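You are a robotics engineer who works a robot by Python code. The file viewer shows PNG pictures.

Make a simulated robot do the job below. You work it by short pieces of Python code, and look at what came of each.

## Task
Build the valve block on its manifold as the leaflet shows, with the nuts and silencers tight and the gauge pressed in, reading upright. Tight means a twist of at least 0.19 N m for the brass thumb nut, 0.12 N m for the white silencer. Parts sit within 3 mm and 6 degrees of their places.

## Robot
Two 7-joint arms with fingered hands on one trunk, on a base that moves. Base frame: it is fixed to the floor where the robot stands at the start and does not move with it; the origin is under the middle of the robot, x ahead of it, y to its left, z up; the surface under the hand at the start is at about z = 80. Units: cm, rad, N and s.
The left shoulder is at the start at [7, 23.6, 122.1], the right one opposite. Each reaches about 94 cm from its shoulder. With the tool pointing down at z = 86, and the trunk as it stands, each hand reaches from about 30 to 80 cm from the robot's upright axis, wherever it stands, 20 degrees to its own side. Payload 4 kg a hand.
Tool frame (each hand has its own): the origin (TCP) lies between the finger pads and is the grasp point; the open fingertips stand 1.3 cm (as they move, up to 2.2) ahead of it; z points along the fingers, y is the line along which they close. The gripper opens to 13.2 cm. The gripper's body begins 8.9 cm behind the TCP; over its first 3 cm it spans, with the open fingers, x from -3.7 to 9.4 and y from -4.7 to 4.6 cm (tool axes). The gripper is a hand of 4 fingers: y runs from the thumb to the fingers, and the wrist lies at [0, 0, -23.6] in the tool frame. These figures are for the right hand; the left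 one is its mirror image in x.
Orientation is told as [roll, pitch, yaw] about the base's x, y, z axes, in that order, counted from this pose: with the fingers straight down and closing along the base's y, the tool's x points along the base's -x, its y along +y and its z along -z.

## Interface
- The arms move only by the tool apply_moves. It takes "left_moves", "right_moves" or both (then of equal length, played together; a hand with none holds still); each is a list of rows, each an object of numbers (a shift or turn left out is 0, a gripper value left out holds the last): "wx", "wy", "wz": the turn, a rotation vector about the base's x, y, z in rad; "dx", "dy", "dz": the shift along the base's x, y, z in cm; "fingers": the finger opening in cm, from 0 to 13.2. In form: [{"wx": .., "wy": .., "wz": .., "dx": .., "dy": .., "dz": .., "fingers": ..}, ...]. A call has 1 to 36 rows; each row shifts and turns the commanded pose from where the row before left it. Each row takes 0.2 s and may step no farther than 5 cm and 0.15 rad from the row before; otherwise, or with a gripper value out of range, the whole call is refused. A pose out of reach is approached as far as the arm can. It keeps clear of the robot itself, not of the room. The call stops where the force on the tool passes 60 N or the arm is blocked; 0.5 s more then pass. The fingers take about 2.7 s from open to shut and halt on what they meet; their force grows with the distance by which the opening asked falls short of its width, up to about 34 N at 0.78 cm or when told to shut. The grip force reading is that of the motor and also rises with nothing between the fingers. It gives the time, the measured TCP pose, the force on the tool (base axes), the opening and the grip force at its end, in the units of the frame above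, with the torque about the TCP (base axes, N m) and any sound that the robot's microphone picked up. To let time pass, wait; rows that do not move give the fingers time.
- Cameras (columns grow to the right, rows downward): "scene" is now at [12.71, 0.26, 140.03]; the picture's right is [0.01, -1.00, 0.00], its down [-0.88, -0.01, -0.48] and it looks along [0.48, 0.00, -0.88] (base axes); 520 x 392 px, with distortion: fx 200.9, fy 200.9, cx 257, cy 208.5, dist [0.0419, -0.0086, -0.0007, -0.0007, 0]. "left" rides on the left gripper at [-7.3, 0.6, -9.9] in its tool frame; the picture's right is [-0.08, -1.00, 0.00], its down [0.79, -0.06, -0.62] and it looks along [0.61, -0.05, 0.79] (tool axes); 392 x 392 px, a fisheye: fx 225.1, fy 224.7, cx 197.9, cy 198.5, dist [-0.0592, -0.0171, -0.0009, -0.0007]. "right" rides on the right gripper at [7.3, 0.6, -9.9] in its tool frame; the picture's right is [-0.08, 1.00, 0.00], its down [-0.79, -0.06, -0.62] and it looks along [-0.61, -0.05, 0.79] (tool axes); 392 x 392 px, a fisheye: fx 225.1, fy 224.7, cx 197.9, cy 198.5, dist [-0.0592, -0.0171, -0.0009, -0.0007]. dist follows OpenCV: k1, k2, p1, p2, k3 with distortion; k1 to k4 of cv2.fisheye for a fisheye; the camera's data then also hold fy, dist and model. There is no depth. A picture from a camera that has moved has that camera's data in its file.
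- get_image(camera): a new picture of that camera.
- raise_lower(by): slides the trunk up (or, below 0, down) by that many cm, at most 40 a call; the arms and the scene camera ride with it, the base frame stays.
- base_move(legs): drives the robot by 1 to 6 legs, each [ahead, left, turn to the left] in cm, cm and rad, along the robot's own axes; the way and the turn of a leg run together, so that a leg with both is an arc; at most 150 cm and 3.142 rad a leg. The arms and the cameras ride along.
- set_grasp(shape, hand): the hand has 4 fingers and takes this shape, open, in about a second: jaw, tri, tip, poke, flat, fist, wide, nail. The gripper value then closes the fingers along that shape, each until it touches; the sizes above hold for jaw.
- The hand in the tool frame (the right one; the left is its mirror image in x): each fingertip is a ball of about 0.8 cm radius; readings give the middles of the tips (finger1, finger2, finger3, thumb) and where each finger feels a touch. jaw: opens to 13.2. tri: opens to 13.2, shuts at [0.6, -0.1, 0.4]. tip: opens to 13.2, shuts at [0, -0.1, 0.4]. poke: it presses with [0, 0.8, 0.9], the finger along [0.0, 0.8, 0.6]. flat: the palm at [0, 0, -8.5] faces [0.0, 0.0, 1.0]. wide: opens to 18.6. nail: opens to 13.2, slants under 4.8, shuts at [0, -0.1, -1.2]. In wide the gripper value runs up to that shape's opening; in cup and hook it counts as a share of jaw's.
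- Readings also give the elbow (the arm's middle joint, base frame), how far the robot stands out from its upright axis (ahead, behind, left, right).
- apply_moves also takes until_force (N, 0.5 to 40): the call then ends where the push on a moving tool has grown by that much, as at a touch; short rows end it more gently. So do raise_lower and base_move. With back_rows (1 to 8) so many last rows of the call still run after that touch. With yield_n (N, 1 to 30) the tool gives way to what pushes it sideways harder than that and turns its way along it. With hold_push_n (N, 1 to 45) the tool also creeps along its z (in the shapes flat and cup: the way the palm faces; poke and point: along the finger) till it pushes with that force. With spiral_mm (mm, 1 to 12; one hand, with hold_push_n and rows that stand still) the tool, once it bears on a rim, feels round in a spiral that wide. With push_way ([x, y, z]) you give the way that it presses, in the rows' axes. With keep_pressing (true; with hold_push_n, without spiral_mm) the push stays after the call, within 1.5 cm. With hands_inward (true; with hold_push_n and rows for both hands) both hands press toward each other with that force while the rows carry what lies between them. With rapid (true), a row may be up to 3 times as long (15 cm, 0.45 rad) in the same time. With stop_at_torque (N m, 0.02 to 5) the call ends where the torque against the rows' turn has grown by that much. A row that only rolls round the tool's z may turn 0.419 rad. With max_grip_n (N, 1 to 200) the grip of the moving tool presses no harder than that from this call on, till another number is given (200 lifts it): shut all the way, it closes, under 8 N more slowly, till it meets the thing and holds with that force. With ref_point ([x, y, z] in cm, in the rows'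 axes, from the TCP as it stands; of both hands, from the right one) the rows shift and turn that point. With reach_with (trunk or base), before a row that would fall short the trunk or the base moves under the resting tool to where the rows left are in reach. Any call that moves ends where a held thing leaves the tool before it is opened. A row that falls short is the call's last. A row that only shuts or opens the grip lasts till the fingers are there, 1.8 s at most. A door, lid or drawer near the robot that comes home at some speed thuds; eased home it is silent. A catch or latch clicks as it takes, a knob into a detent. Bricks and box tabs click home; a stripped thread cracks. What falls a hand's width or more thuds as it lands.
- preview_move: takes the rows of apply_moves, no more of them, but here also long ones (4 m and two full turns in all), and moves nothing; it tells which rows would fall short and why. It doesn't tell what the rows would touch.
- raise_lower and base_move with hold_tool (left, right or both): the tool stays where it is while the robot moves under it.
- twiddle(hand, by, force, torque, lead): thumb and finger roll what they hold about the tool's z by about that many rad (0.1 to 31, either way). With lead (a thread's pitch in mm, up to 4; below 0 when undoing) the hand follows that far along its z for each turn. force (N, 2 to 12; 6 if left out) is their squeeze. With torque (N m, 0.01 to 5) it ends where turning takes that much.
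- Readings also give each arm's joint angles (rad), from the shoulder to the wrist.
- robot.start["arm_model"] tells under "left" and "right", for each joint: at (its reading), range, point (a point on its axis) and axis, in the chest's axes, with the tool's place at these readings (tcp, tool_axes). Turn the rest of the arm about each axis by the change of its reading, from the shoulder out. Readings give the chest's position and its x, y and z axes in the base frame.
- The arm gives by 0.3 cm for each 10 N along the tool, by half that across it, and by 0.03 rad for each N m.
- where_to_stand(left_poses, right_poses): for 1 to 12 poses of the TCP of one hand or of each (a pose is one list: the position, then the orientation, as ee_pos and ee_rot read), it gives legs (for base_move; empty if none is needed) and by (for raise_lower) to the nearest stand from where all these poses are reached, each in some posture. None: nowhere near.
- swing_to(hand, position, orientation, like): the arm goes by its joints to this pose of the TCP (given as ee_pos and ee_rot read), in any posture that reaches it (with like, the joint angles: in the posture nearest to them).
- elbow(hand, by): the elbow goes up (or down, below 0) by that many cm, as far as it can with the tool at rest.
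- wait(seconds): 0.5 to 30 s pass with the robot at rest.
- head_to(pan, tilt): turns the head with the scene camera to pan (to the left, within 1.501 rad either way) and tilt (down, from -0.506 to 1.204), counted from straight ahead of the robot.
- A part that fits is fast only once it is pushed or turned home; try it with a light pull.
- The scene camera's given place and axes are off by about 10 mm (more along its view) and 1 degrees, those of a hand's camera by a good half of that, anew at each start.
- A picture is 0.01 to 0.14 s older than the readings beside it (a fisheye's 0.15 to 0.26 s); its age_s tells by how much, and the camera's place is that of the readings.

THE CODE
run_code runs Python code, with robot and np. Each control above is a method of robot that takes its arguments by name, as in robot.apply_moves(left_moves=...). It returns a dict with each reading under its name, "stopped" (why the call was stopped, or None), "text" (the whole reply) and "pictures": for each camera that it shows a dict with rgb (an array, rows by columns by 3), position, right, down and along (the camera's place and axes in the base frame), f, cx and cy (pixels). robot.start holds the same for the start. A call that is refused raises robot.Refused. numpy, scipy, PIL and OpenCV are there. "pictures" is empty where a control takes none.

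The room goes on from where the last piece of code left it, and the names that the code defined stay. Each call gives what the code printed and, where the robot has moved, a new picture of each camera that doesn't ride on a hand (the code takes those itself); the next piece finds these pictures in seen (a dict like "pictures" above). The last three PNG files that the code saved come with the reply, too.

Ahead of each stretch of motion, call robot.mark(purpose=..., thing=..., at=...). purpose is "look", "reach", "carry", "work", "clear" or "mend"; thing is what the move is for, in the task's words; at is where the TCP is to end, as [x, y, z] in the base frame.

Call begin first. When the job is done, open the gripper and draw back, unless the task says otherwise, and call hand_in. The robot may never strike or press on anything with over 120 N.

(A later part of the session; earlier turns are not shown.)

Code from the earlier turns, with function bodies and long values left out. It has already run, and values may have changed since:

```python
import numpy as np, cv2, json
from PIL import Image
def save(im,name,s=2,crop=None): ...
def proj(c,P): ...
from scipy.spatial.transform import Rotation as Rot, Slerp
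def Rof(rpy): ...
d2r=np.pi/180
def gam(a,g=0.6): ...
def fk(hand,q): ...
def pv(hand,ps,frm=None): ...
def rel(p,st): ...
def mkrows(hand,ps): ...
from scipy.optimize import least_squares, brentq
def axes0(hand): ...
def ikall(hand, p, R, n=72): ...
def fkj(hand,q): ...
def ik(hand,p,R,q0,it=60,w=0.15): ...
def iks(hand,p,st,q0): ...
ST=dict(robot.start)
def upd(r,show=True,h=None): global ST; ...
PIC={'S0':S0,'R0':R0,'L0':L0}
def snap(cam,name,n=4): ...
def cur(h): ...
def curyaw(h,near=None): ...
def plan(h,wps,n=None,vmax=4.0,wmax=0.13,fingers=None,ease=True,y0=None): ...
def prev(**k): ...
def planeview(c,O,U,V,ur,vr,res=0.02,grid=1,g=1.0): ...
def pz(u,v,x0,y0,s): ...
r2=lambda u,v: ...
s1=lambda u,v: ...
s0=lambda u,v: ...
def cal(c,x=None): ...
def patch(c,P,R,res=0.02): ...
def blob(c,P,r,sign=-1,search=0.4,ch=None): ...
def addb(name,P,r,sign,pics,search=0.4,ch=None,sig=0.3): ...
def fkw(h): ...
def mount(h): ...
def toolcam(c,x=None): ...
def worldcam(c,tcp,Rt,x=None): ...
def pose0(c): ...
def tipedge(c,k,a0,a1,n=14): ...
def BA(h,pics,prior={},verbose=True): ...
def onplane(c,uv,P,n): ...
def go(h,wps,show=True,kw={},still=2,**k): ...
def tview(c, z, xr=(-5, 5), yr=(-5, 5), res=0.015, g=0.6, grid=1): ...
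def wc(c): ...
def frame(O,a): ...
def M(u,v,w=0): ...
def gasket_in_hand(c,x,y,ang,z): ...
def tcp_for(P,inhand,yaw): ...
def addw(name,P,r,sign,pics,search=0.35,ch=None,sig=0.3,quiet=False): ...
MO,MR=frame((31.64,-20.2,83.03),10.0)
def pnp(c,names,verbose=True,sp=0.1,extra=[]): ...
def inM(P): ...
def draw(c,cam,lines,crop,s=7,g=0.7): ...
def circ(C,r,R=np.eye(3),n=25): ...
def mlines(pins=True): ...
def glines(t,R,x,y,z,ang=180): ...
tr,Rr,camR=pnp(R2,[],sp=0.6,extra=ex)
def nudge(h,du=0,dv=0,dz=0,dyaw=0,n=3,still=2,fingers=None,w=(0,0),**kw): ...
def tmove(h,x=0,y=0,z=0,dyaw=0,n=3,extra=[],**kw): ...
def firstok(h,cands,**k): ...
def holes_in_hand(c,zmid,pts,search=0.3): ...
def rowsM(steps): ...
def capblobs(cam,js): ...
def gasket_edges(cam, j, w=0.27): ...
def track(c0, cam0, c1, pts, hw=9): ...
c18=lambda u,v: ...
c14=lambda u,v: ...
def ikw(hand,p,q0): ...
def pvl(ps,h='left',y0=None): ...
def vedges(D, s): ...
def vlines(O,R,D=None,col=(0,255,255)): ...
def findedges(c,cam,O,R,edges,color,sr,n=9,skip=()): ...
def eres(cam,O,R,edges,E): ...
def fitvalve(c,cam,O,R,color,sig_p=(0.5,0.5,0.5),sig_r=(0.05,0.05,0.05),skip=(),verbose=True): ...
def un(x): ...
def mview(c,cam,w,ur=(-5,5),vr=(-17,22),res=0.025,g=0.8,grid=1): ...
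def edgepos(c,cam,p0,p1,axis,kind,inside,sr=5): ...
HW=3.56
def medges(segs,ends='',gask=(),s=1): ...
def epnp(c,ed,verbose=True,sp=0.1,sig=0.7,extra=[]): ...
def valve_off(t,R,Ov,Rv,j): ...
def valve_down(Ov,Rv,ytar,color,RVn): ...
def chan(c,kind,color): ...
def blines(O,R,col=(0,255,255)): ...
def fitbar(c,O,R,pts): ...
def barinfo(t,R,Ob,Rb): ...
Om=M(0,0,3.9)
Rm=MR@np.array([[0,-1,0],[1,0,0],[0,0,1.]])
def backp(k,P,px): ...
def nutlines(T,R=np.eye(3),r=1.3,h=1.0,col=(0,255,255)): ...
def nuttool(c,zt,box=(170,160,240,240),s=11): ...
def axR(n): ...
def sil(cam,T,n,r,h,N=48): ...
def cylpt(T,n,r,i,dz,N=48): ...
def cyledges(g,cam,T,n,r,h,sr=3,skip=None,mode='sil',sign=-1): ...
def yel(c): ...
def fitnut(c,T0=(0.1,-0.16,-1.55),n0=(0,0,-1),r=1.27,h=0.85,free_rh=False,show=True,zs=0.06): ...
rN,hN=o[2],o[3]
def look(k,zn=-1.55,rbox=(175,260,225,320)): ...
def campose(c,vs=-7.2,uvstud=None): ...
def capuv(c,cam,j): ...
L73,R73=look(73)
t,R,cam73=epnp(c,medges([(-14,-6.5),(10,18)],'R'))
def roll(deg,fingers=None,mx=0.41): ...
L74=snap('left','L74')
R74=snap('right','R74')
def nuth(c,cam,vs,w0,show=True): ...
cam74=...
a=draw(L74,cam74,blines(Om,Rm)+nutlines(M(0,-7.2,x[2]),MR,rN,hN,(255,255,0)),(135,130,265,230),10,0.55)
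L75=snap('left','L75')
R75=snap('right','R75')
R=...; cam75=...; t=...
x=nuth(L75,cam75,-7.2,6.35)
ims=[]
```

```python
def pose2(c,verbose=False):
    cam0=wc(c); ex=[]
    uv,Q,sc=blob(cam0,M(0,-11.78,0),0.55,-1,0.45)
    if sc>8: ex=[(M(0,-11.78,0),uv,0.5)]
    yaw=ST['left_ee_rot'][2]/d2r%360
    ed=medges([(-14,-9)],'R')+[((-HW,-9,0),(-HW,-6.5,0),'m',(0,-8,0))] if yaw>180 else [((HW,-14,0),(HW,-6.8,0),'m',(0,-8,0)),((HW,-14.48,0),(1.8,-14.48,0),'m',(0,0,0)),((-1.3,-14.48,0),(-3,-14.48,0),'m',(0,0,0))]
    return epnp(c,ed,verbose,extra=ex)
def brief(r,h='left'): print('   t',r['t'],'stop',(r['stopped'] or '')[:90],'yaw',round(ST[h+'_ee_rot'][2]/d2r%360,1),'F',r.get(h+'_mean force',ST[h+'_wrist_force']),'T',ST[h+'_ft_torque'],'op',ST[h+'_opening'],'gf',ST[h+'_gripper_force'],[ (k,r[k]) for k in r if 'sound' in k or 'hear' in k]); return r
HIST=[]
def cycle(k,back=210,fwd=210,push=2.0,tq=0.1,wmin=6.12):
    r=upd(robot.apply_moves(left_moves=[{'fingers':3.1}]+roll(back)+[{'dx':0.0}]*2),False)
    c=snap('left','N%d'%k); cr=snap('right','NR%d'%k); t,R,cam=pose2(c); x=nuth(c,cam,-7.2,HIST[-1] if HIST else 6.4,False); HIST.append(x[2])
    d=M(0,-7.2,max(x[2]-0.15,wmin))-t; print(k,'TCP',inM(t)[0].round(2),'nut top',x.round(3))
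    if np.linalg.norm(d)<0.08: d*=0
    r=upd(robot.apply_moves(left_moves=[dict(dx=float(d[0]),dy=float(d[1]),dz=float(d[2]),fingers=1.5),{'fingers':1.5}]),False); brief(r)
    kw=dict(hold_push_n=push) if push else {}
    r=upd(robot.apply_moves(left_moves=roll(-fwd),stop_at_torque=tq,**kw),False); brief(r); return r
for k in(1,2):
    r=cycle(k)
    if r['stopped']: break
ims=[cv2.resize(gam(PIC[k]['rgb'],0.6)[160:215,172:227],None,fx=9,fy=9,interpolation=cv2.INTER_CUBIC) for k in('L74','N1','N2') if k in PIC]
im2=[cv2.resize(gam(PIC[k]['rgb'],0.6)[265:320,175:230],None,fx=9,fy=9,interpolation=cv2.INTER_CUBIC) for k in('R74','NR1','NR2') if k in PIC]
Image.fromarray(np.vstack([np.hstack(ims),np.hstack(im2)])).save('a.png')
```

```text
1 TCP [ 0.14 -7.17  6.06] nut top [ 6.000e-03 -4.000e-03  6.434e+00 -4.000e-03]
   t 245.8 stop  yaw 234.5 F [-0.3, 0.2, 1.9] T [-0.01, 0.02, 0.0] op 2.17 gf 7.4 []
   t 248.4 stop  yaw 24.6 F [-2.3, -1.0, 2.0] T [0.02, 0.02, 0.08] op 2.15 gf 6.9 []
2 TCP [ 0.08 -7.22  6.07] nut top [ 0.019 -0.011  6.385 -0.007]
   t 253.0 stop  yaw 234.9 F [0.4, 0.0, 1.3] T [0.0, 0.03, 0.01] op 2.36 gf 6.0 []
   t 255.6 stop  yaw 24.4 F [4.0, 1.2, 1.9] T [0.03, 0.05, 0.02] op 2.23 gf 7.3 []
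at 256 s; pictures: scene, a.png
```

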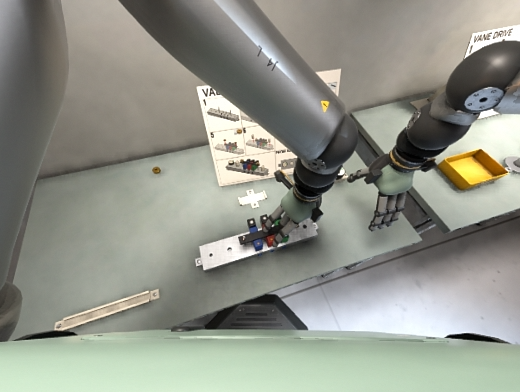

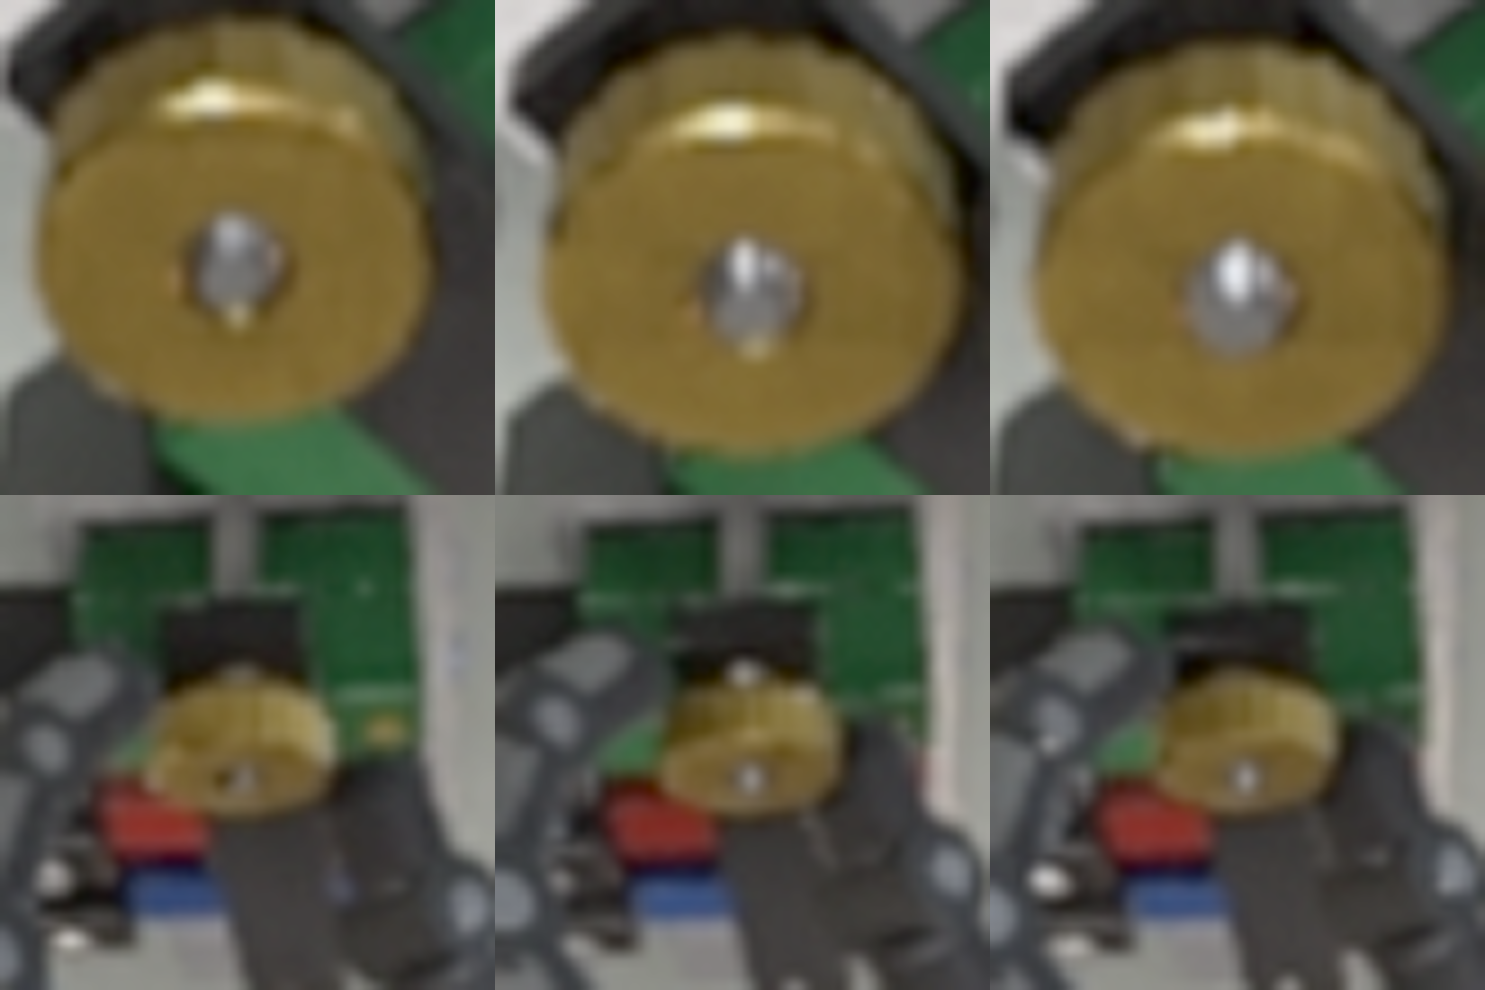

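```python
for k in range(3,8):
    r=cycle(k,push=0,tq=0.1,wmin=6.17)
    if r['stopped'] or HIST[-1]<6.1: break
def show(ks):
    ims=[cv2.resize(gam(PIC['N%d'%k]['rgb'],0.6)[140:215,165:240],None,fx=6.5,fy=6.5,interpolation=cv2.INTER_CUBIC) for k in ks]
    im2=[cv2.resize(gam(PIC['NR%d'%k]['rgb'],0.6)[260:335,165:240],None,fx=6.5,fy=6.5,interpolation=cv2.INTER_CUBIC) for k in ks]
    Image.fromarray(np.vstack([np.hstack(ims),np.hstack(im2)])).save('a.png')
show([2,k-2,k])
c=snap('left','tmp'); t,R,cam=pose2(c,True); x=nuth(c,cam,-7.2,HIST[-1])
Image.fromarray(draw(c,cam,blines(Om,Rm)+nutlines(M(0,-7.2,x[2]),MR,rN,hN,(255,255,0))+[(circ(M(0,s*7.2,6.5),.25),(255,0,0)) for s in(-1,1)],(0,90,270,220),6,0.6)).save('b.png')
```

```text
3 TCP [-0.05 -7.23  6.05] nut top [ 3.000e-03 -2.000e-03  6.305e+00 -9.000e-03]
   t 261.0 stop  yaw 234.9 F [0.4, -1.0, -0.6] T [0.0, 0.0, -0.01] op 2.38 gf 5.0 []
   t 261.9 stop stopped in row 3 (left hand): the torque grew by the amount asked; the commanded pose is n yaw 210.4 F [-11.7, -5.7, 2.4] T [-0.03, 0.02, -0.01] op 1.78 gf 6.9 []
epnp d [-0.06  0.17  0.04] [0.   0.02 5.24] [(0, -0.5), (1, -0.0), (2, 0.4), (3, -0.2), (4, 0.1)]
nut top w [ 4.000e-03 -5.300e-02  6.289e+00 -4.200e-02] 32
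at 262 s; pictures: scene, a.png, b.png
```

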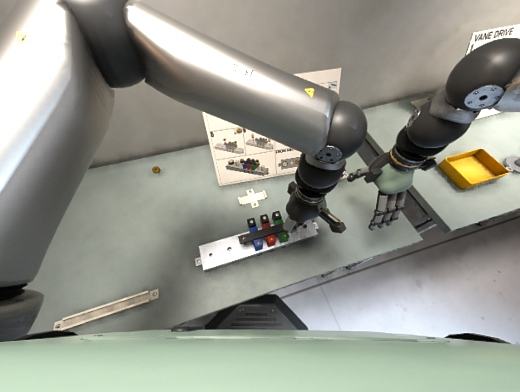

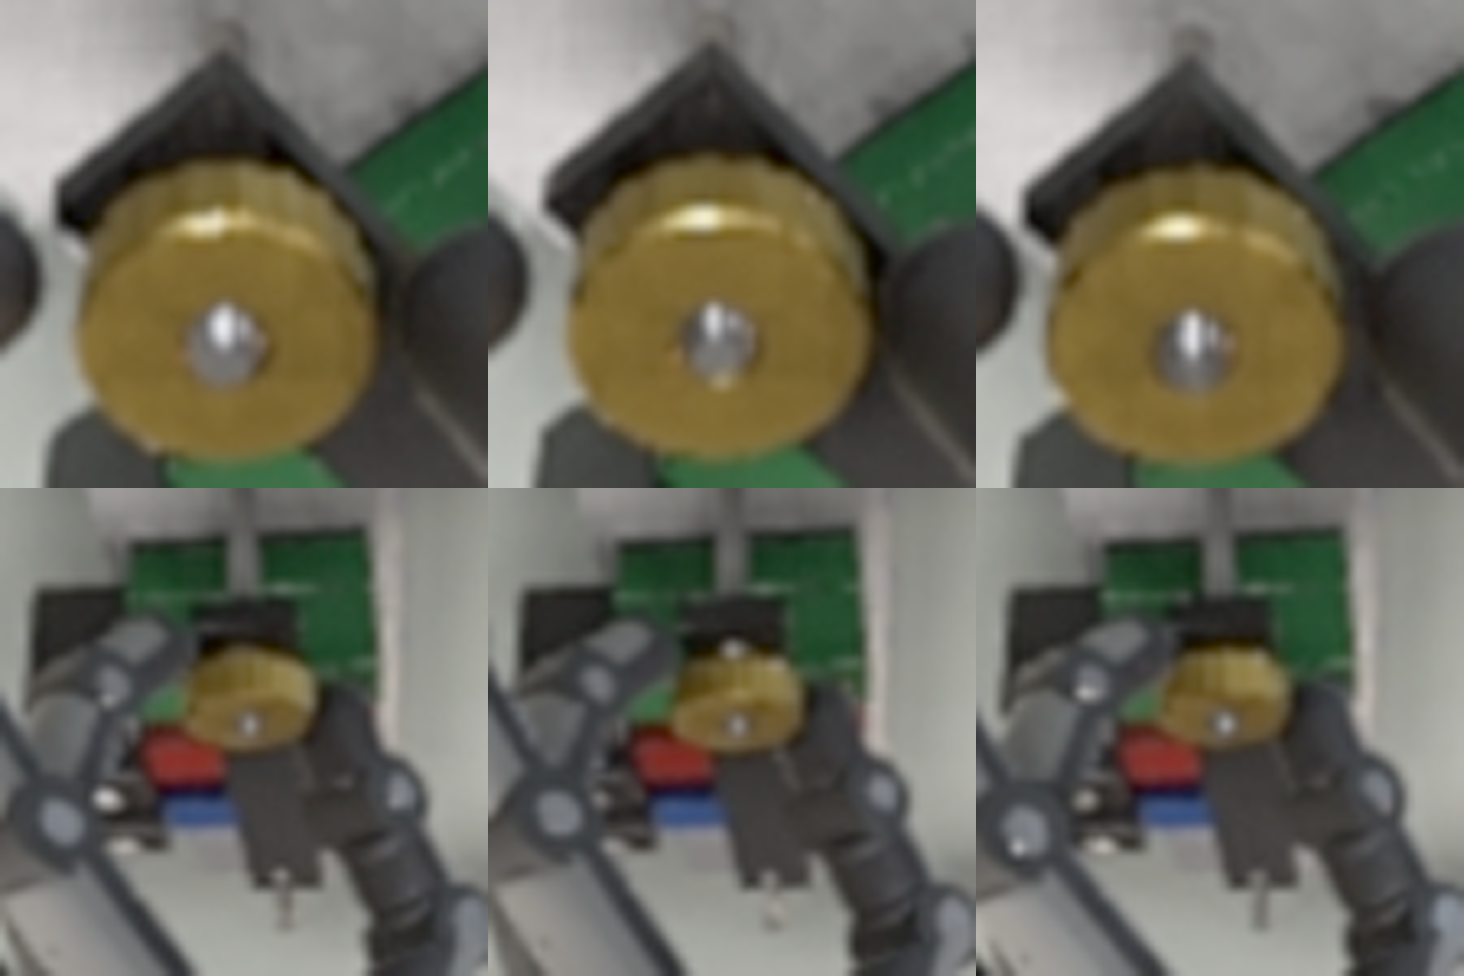

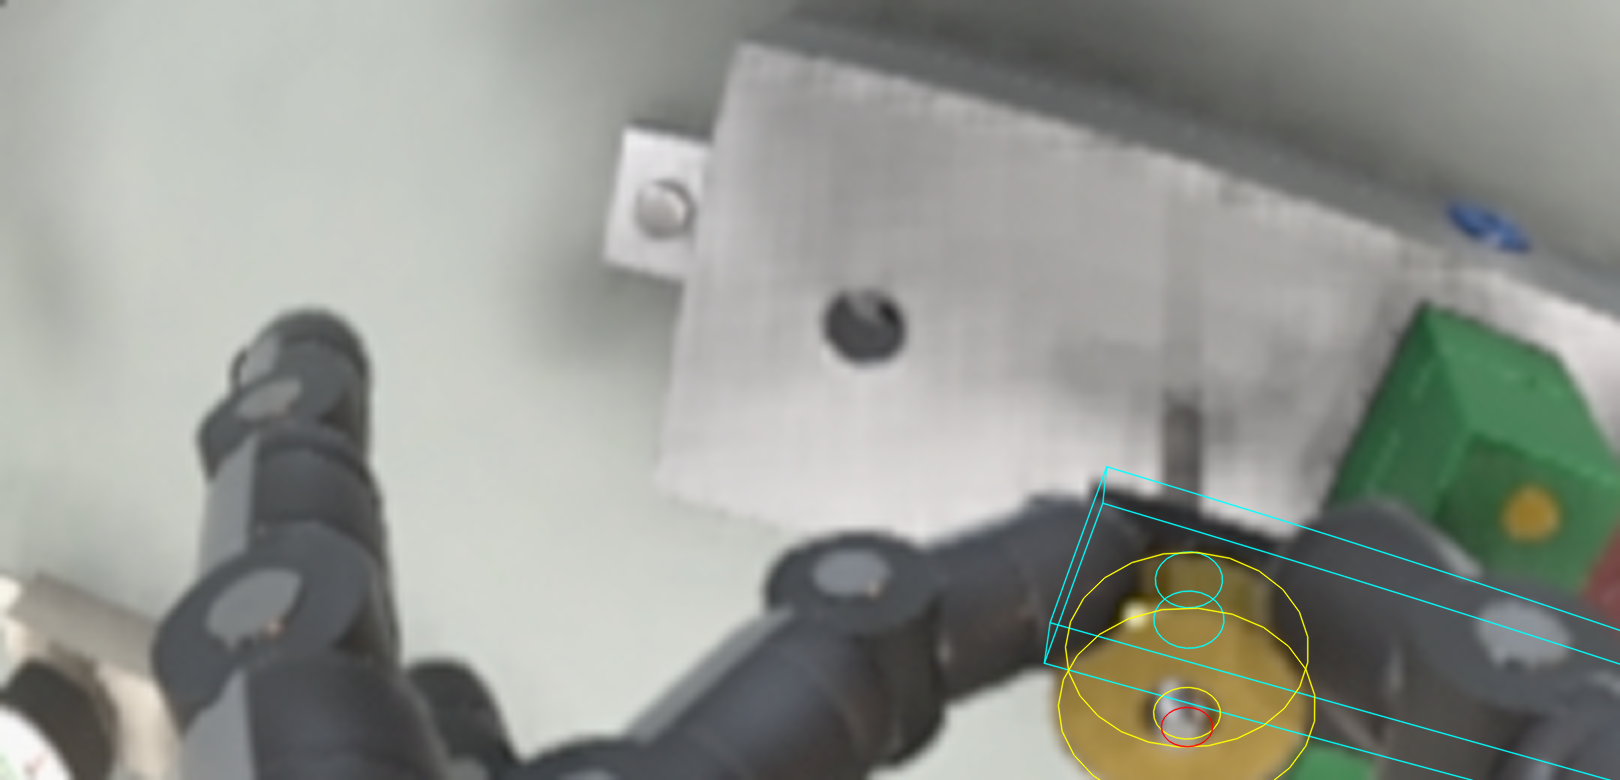

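```python
print(r['text'])
L76=snap('left','L76'); R76=snap('right','R76'); save(gam(L76['rgb'],0.6),'b.png',3); print(inM(pose0(L76)[0]),inM(PIC['N3']['tcp']),inM(L76['tcp']))
Image.fromarray(draw(R76,camR,[],(150,245,250,345),9,0.55)).save('a.png')
```

```text
t: 261.9
left_ee_pos: [31.68, -28.05, 89.27]
left_ee_rot: [-0.001, -0.022, -2.611]
left_wrist_force: [-11.7, -5.7, 2.4]
left_ft_torque: [-0.03, 0.02, -0.01]
left_opening: 1.78
left_gripper_force: 6.9
left_shape: tip
left_fingertips: [[-2.36, 8.84, -0.1], [0.0, 1.16, 0.34], [2.39, 8.48, 0.05], [-0.03, -1.5, 0.21]]
left_touch: [-, [0.34, 0.83, 0.26], -, [0.57, -1.02, 0.2]]
left_joint angles: [1.813, -0.11, -1.834, 1.803, -1.215, 0.18, 2.585]
left_elbow: [38.53, -0.9, 129.22]
right_ee_pos: [35.02, -46.62, 92.86]
right_ee_rot: [0.004, -0.008, 1.726]
right_wrist_force: [0.1, 0.8, 0.1]
right_ft_torque: [0.0, 0.0, -0.02]
right_opening: 13.17
right_gripper_force: 0.1
right_shape: jaw
right_fingertips: [[2.33, 7.45, 0.45], [0.0, 7.44, 0.51], [-2.29, 7.38, 0.51], [-0.05, -7.52, 0.39]]
right_joint angles: [2.204, 0.939, -2.285, 2.192, -1.215, 0.192, -0.709]
right_elbow: [15.53, -65.44, 133.42]
left joints allow a turn about the tool's z of: [3.665, -0.349]
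trunk travel left (down, up): [-69.8, 24.2]
robot x, y, heading: [-3.05, -12.43, -0.138]
stands out: [51.6, 28.8, 29.7, 58.5]
chest position: [-3.13, -12.45, 121.82]
chest axes: [[0.9903, -0.1387, -0.0035], [0.1388, 0.9903, 0.0021], [0.0032, -0.0025, 1.0]]
head pan, tilt: [0.005, 1.063]
stopped in row 3 (left hand): the torque grew by the amount asked; the commanded pose is now the measured one
[[-1.15743991 -7.73809854  6.13484377]] [[-0.20496648 -7.31293357  6.        ]] [[-1.19374588 -7.73768679  6.24      ]]
at 262 s; pictures: b.png, a.png
```

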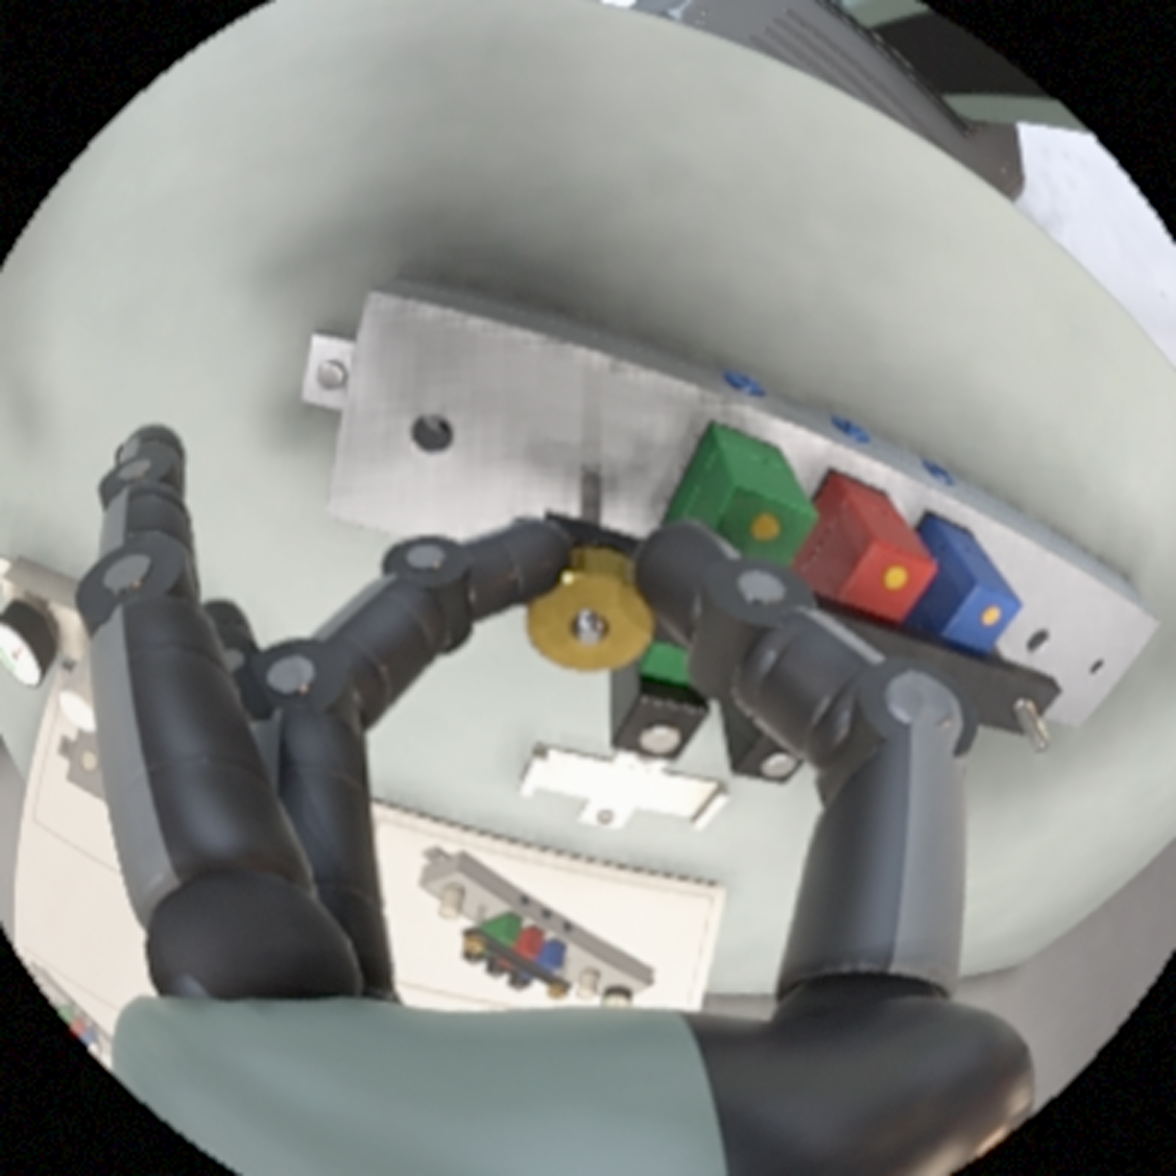

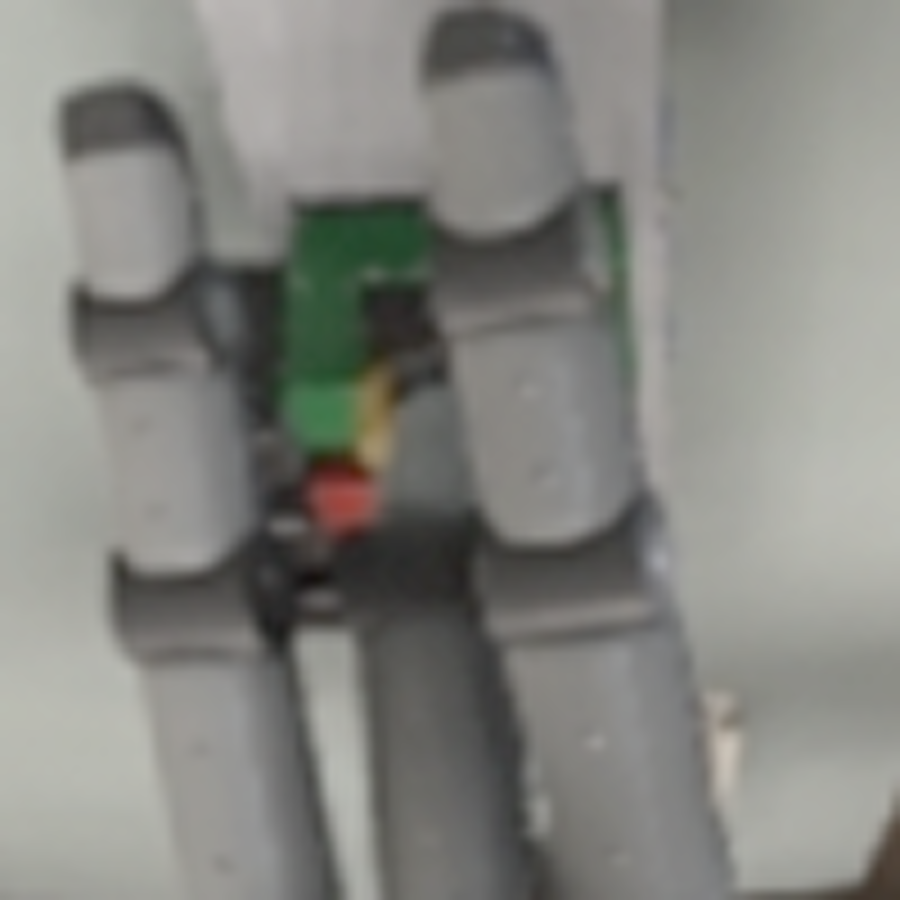

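```python
def ramp(deg,mx=0.33,acc=0.11):
    A=abs(deg)*d2r; n=1
    while True:
        v=np.minimum(np.minimum(np.arange(1,n+1),np.arange(n,0,-1)*1.5)*acc,mx)
        if v.sum()>=A: break
        n+=1
    return [{'wz':float(np.sign(deg)*x*A/v.sum())} for x in v]
robot.mark(purpose='mend',thing='brass thumb nut',at=[float(x) for x in M(0,-7.2,6.25)])
t,R,cam=epnp(L76,medges([(-14,-9)],'R')+[((-HW,-9,0),(-HW,-6,0),'m',(0,-8,0)),((-HW,9,0),(-HW,18,0),'m',(0,12,0))],extra=[(M(0,-11.78,0),np.array([432/3-1/3,432/3-1/3]),0.5),(M(0,11.75,0),np.array([1038/3-1/3,639/3-1/3]),0.7)])
print(inM(t)); d=(M(0,-7.2,6.25)-t)/2
Rv=Rot.from_matrix(Rof([0,0,ST['left_ee_rot'][2]])@R.T).as_rotvec()/2; print(Rv/d2r)
mv=dict(dx=float(d[0]),dy=float(d[1]),dz=float(d[2]),wx=float(Rv[0]),wy=float(Rv[1]))
r=upd(robot.apply_moves(left_moves=[{'fingers':3.2},mv,mv,{'dx':0.0},{'dx':0.0}]),True,'left')
c=snap('left','L77'); t,R,cam=epnp(c,medges([(-14,-9)],'R')+[((-HW,-9,0),(-HW,-6,0),'m',(0,-8,0)),((-HW,9,0),(-HW,18,0),'m',(0,12,0))],extra=[(M(0,-11.78,0),blob(wc(c),M(0,-11.78,0),0.55,-1,0.45)[0],0.5)])
print(inM(t)); x=nuth(c,cam,-7.2,6.3)
Image.fromarray(draw(c,cam,blines(M(0,0,4.04),Rm)+nutlines(M(0,-7.2,x[2]),MR,rN,hN,(255,255,0))+[(circ(M(0,s*7.2,6.5),.25),(255,0,0)) for s in(-1,1)],(120,120,390,270),6,0.6)).save('b.png')
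```

```text
epnp d [-0.07  0.22  0.12] [0.01 0.02 5.55] [(0, -0.2), (1, 0.0), (2, 0.1), (3, -0.2), (4, -0.1), (5, -0.0)]
[[-1.18706134 -7.51341603  6.25241052]]
[ 0.30854554 -0.55272219  2.76875188]
t 265.8 stopped: None
  left [32.35, -27.83, 89.21] [  -0.17   -0.4  -148.51] F [-16.5, -8.3, 0.4] T [-0.06, 0.21, 0.57] op 3.31 gf 0.2 q [ 1.82 -0.1  -1.84  1.79 -1.22  0.18  2.58]
  * left_mean force [-15.08, -7.77, 1.17]
  * left_touch [None, None, None, [0.56, -3.06, 1.43]]
  * right_mean force [-0.27, 0.13, 0.51]
  * left joints allow a turn about the tool's z of [3.665, -0.524]
epnp d [0.05 0.06 0.07] [-0.    0.02  0.32] [(0, 0.0), (1, 0.1), (2, 0.1), (3, -0.1), (4, -0.2), (5, 0.0)]
[[-0.42545641 -7.52303221  6.20043943]]
nut top w [ 6.000e-03 -2.600e-02  6.274e+00 -1.800e-02] 46
at 266 s; pictures: scene, b.png
```

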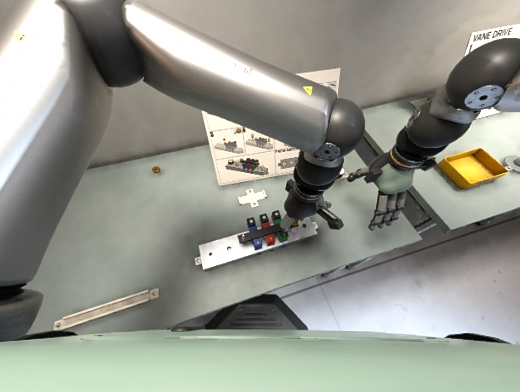

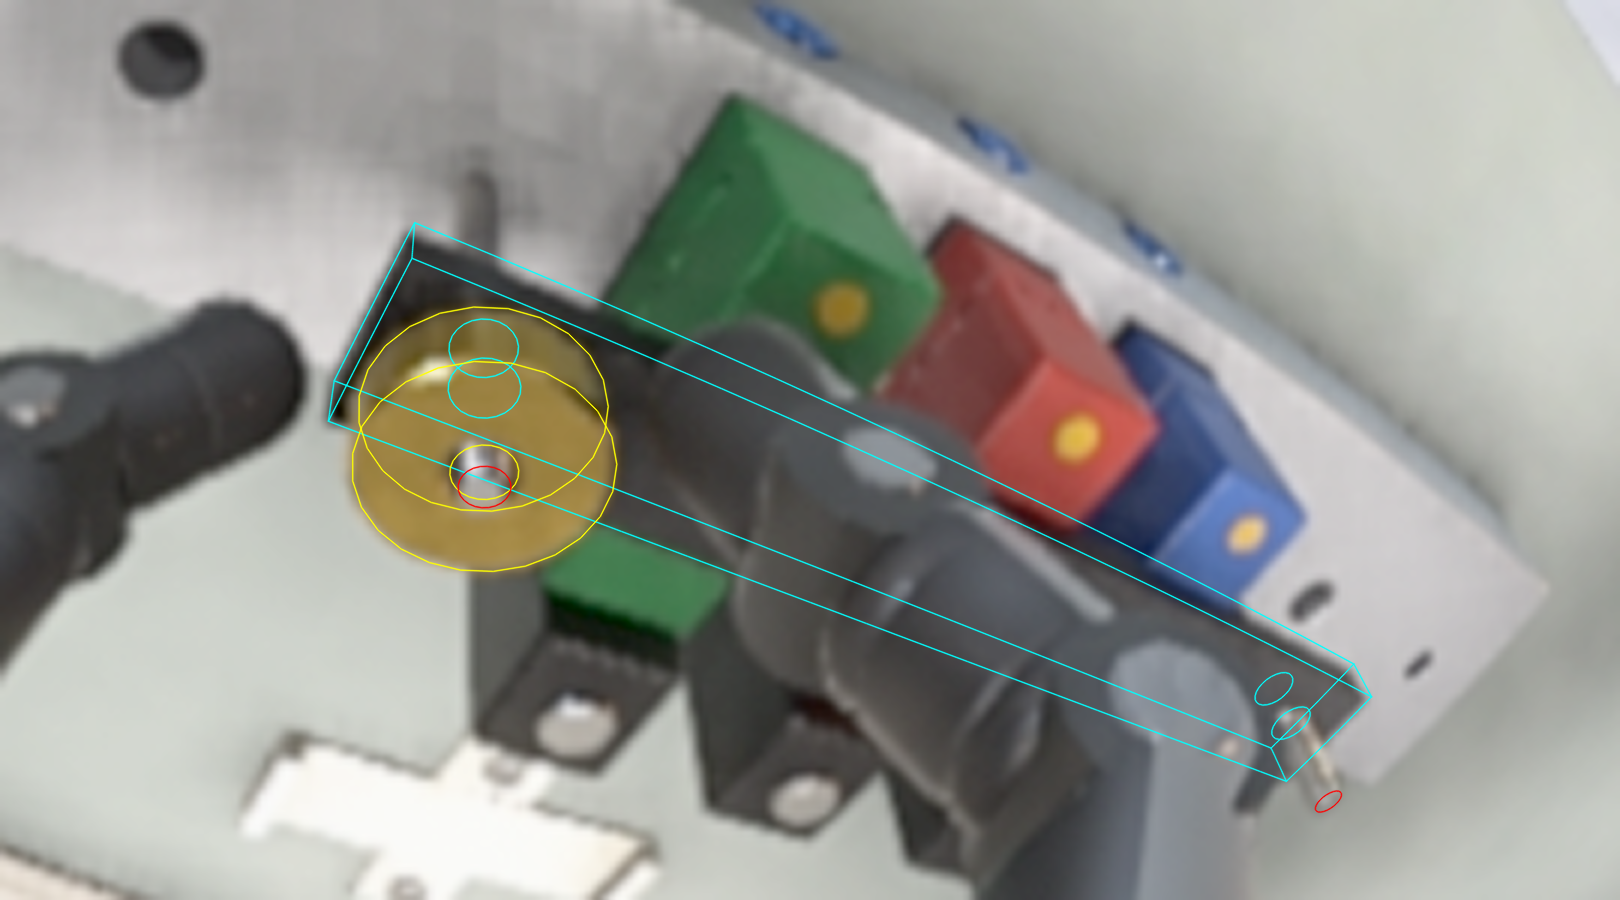

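```python
r=upd(robot.apply_moves(left_moves=rowsM([(-0.6,-0.3,0.05),(0,0,0.3),(0.6,0.3,-0.05)])+[{'dx':0.0}]*2),True,'left')
def pose3(c):
    return epnp(c,medges([(-14,-9)],'R')+[((-HW,-9,0),(-HW,-6,0),'m',(0,-8,0)),((-HW,9,0),(-HW,18,0),'m',(0,12,0))],extra=[(M(0,-11.78,0),blob(wc(c),M(0,-11.78,0),0.55,-1,0.45)[0],0.5)])
c=snap('left','L78'); t,R,cam=pose3(c)
print(inM(t)); x=nuth(c,cam,-7.2,6.3); print(ST['left_fingertips'])
Image.fromarray(draw(c,cam,blines(M(0,0,4.1),Rm)+nutlines(M(0,-7.2,x[2]),MR,rN,hN,(255,255,0))+[(circ(M(0,s*7.2,6.5),.25),(255,0,0)) for s in(-1,1)],(120,120,390,270),6,0.6)).save('b.png')
```

```text
t 267.1 stopped: None
  left [33.17, -27.23, 89.41] [  -0.23    0.57 -149.03] F [-0.1, -0.1, 0.2] T [0.01, -0.02, -0.02] op 3.16 gf 0.1 q [ 1.82 -0.1  -1.84  1.8  -1.24  0.17  2.57]
  * left_mean force [-0.27, -0.18, 0.01]
  * right_mean force [0.08, -0.13, -0.11]
  * left joints allow a turn about the tool's z of [3.84, -0.524]
epnp d [0.1  0.05 0.08] [0.   0.01 0.54] [(0, 0.1), (1, 0.1), (2, -0.1), (3, 0.1), (4, -0.3), (5, 0.8)]
[[ 0.4556718  -7.11122027  6.42887992]]
nut top w [ 4.000e-03 -1.400e-02  6.379e+00 -2.700e-02] 47
[[-2.32, 10.14, -1.15], [-0.09, 2.41, 0.57], [2.3, 9.95, -0.98], [0.0, -2.54, 0.43]]
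at 267 s; pictures: scene, b.png
```

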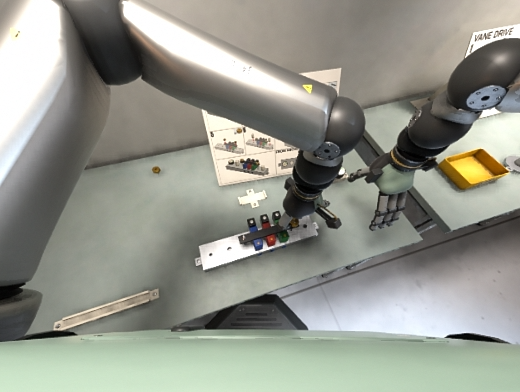

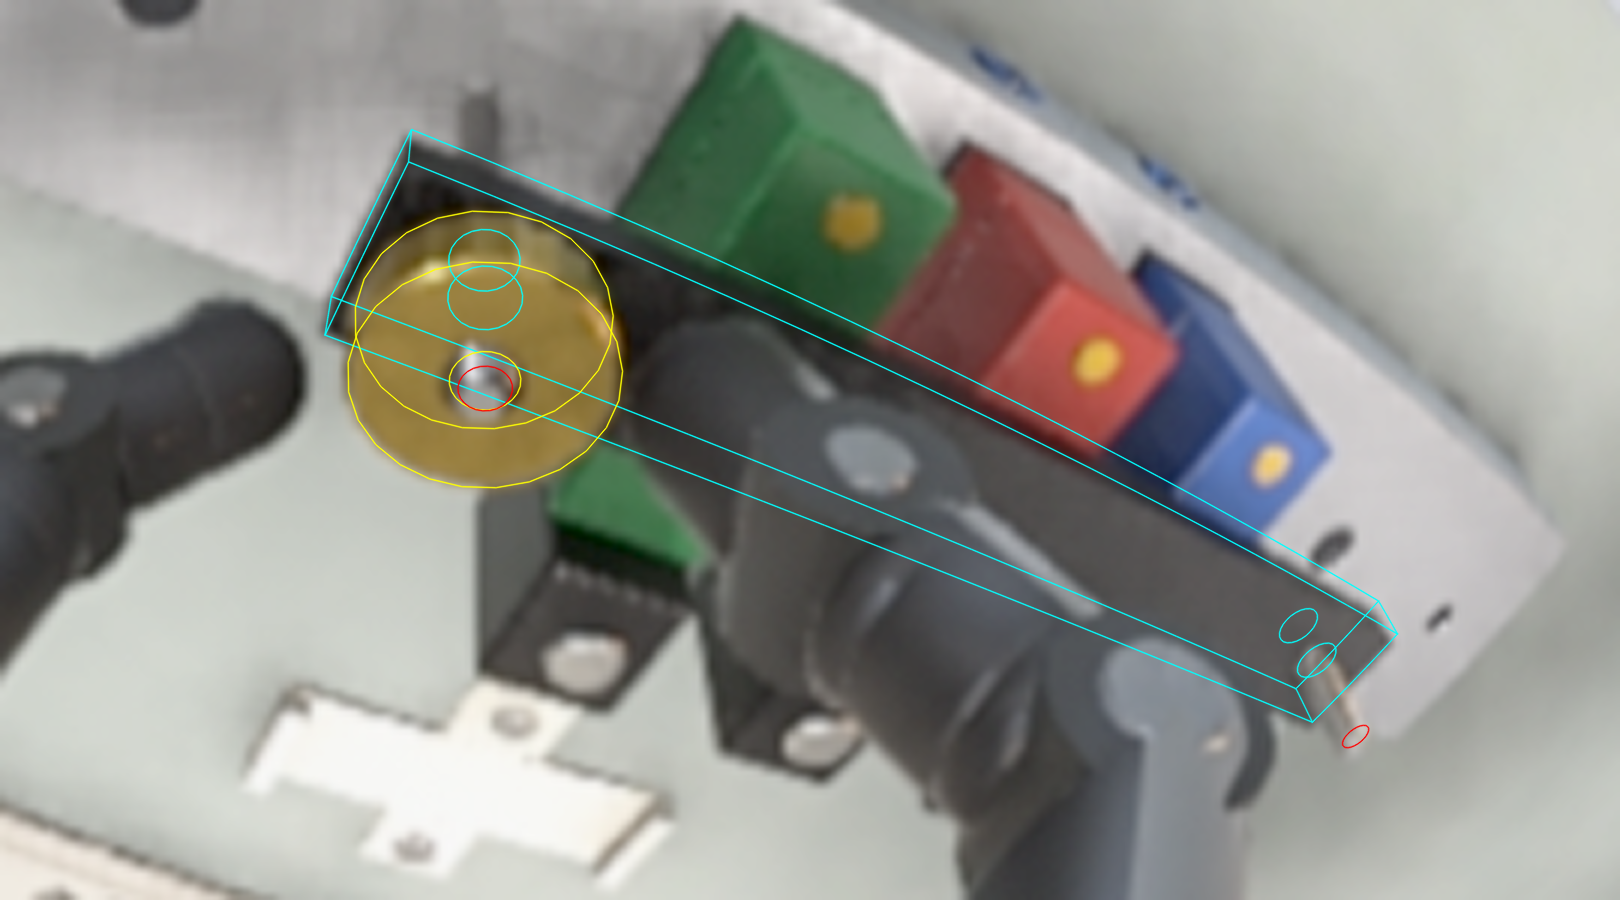

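```python
robot.mark(purpose='work',thing='brass thumb nut',at=[float(x) for x in M(0,-7.2,6.4)])
rows=rowsM([(-0.42,-0.07,0)])+[{'fingers':1.5},{'fingers':1.5}]
rows[0].update(wx=0.003,wy=-0.008)
r=upd(robot.apply_moves(left_moves=rows),True,'left')
r=upd(robot.apply_moves(left_moves=ramp(-161)+[{'dx':0.0}]*2,stop_at_torque=0.12),True,'left')
c=snap('left','L79'); cr=snap('right','R79'); save(gam(c['rgb'],0.6),'b.png',3); print(ST['left_fingertips'],inM(pose0(c)[0]))
Image.fromarray(draw(cr,camR,[],(150,245,250,345),9,0.55)).save('a.png')
```

```text
t 268.7 stopped: None
  left [32.75, -27.29, 89.4] [ 1.1000e-01  1.0300e+00 -1.4897e+02] F [-1.2, 0.0, -0.2] T [-0.01, -0.01, 0.06] op 2.13 gf 7.2 q [ 1.82 -0.11 -1.83  1.81 -1.24  0.16  2.59]
  * left_mean force [-0.39, 0.54, -0.26]
  * left_touch [None, [0.0, 1.28, 0.55], None, [0.01, -1.23, 0.36]]
  * right_mean force [-0.23, 0.09, 0.18]
  * left joints allow a turn about the tool's z of [3.665, -0.349]
t 271.4 stopped: None
  left [32.84, -27.28, 89.44] [ 0.34  1.43 49.85] F [-1.2, -0.9, 0.5] T [0.01, 0.05, 0.06] op 1.95 gf 7.2 q [ 2.13 -0.2  -2.13  1.86 -0.76  0.36 -0.08]
  * left_mean force [-0.56, -0.78, 0.05]
  * left_touch [None, [-0.02, 1.28, 0.52], None, [0.08, -1.13, 0.4]]
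  * right_mean force [0.38, 0.2, -0.08]
  * left joints allow a turn about the tool's z of [1.222, -3.316]
[[-2.26, 8.44, 0.24], [-0.06, 1.86, 0.53], [2.28, 8.19, 0.34], [-0.04, -1.8, 0.3]] [[ 0.14762543 -7.22810063  6.31778975]]
at 271 s; pictures: scene, b.png, a.png
```

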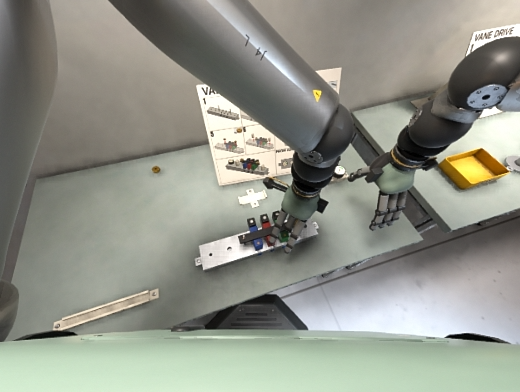

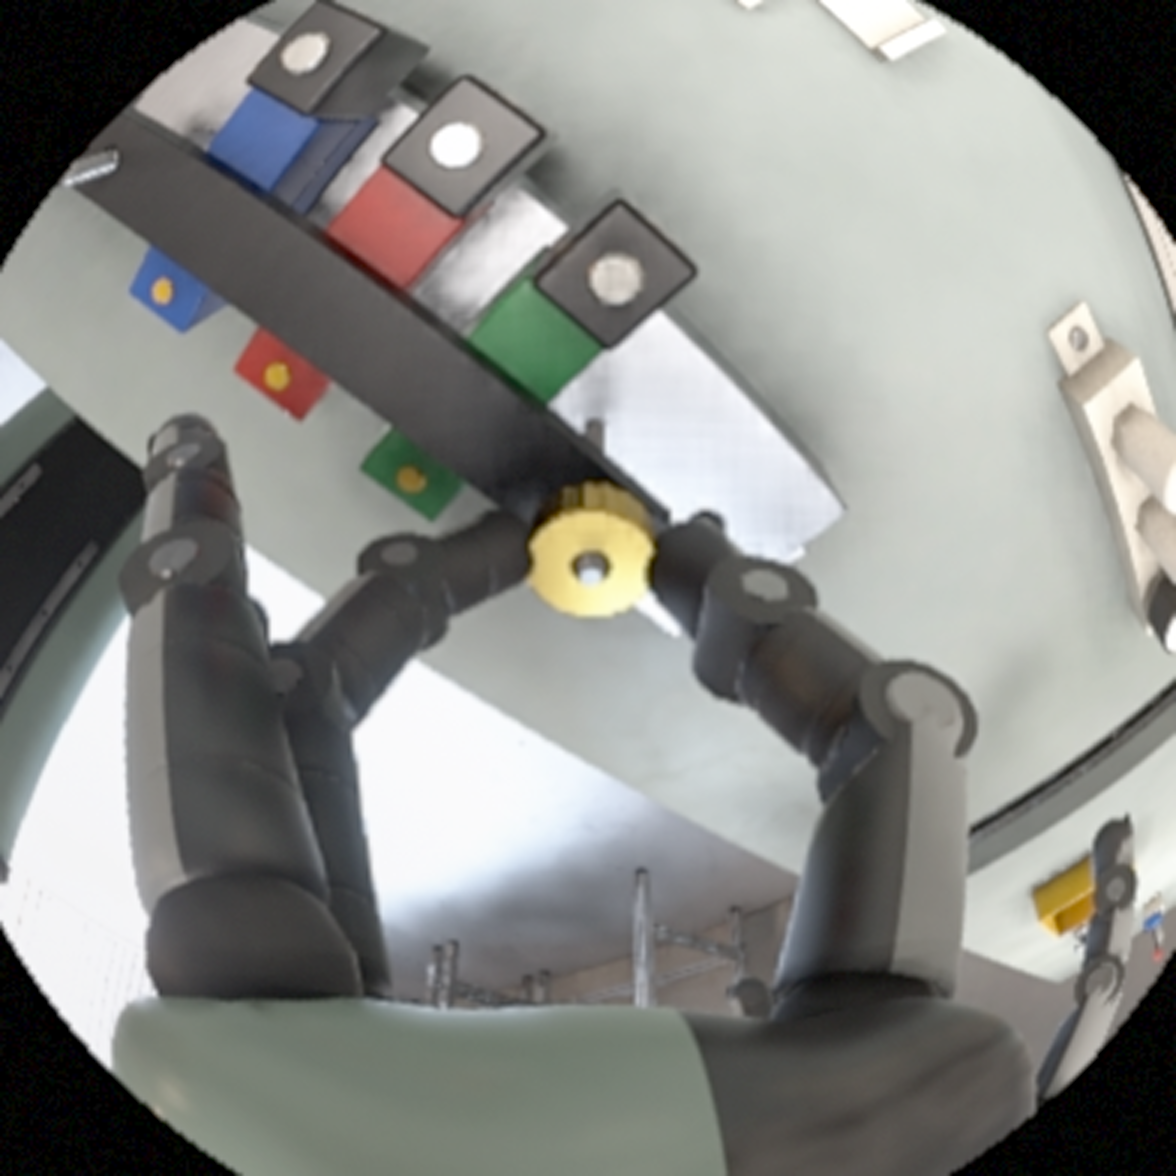

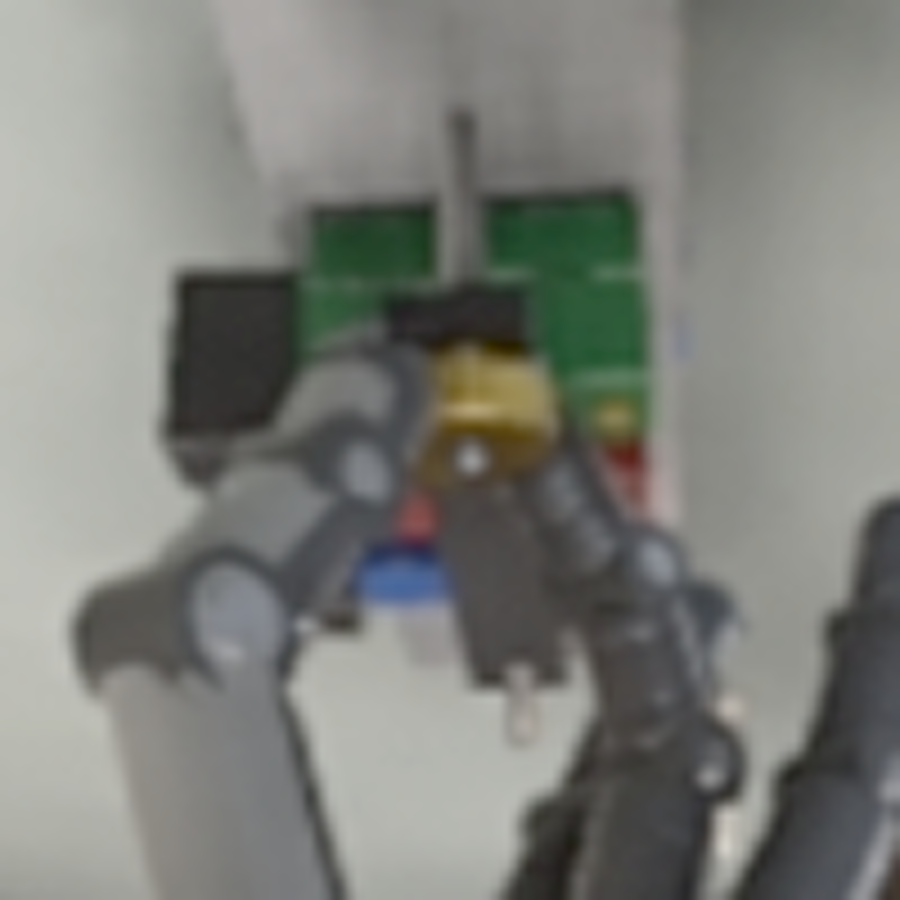

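```python
def levelv(h,R=None,gain=0.8):
    R=cur(h)[1] if R is None else R; w=np.cross(R[:,2],[0,0,-1.]); return w*gain*(np.linalg.norm(w)>0.008)
def cycle(k,y1=235,y2=25,tq=0.12,wt=6.4):
    y0=ST['left_ee_rot'][2]/d2r%360
    r=upd(robot.apply_moves(left_moves=[{'fingers':3.1}]+roll(y1-y0)+[{'dx':0.0}]*2),False)
    c=snap('left','N%d'%k); cr=snap('right','NR%d'%k); t,R,cam=pose2(c); x=nuth(c,cam,-7.2,HIST[-1],False); HIST.append(x[2])
    d=M(0,-7.2,wt)-t; print(k,'TCP',inM(t)[0].round(2),'nut top',x.round(3)); w=levelv('left',R)
    if np.linalg.norm(d)<0.08: d*=0
    r=upd(robot.apply_moves(left_moves=[dict(dx=float(d[0]),dy=float(d[1]),dz=float(d[2]),wx=float(w[0]),wy=float(w[1]),fingers=1.5),{'fingers':1.5},{'fingers':1.5}]),False); brief(r)
    r=upd(robot.apply_moves(left_moves=ramp(y2-y1)+[{'dx':0.0}],stop_at_torque=tq),False); brief(r); print('   touch',r.get('left_touch')); return r
for k in (4,5):
    r=cycle(k)
    if r['stopped'] or ST['left_ft_torque'][2]>0.11: break
show([3,4,k])
```

```text
4 TCP [ 0.04 -7.3   6.53] nut top [ 0.024 -0.012  6.255 -0.014]
   t 275.7 stop  yaw 235.0 F [0.14, -0.37, -0.02] T [-0.02, 0.04, -0.04] op 1.94 gf 7.4 []
   t 278.7 stop  yaw 24.8 F [-0.9, -2.2, -1.1] T [0.02, 0.01, 0.0] op 1.95 gf 6.7 []
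   touch [None, [0.05, 1.08, 0.53], None, [0.02, -1.27, 0.29]]
5 TCP [ 0.13 -7.09  6.4 ] nut top [ 0.058 -0.016  6.124 -0.009]
   t 283.1 stop  yaw 235.3 F [0.23, -0.14, 0.18] T [-0.02, -0.03, 0.04] op 2.14 gf 6.8 []
   t 286.1 stop  yaw 24.9 F [2.6, 0.1, 0.1] T [0.04, -0.04, 0.02] op 2.12 gf 6.8 []
   touch [None, [-0.16, 1.17, 0.5], None, [0.19, -1.49, 0.34]]
at 286 s; pictures: scene, a.png
```

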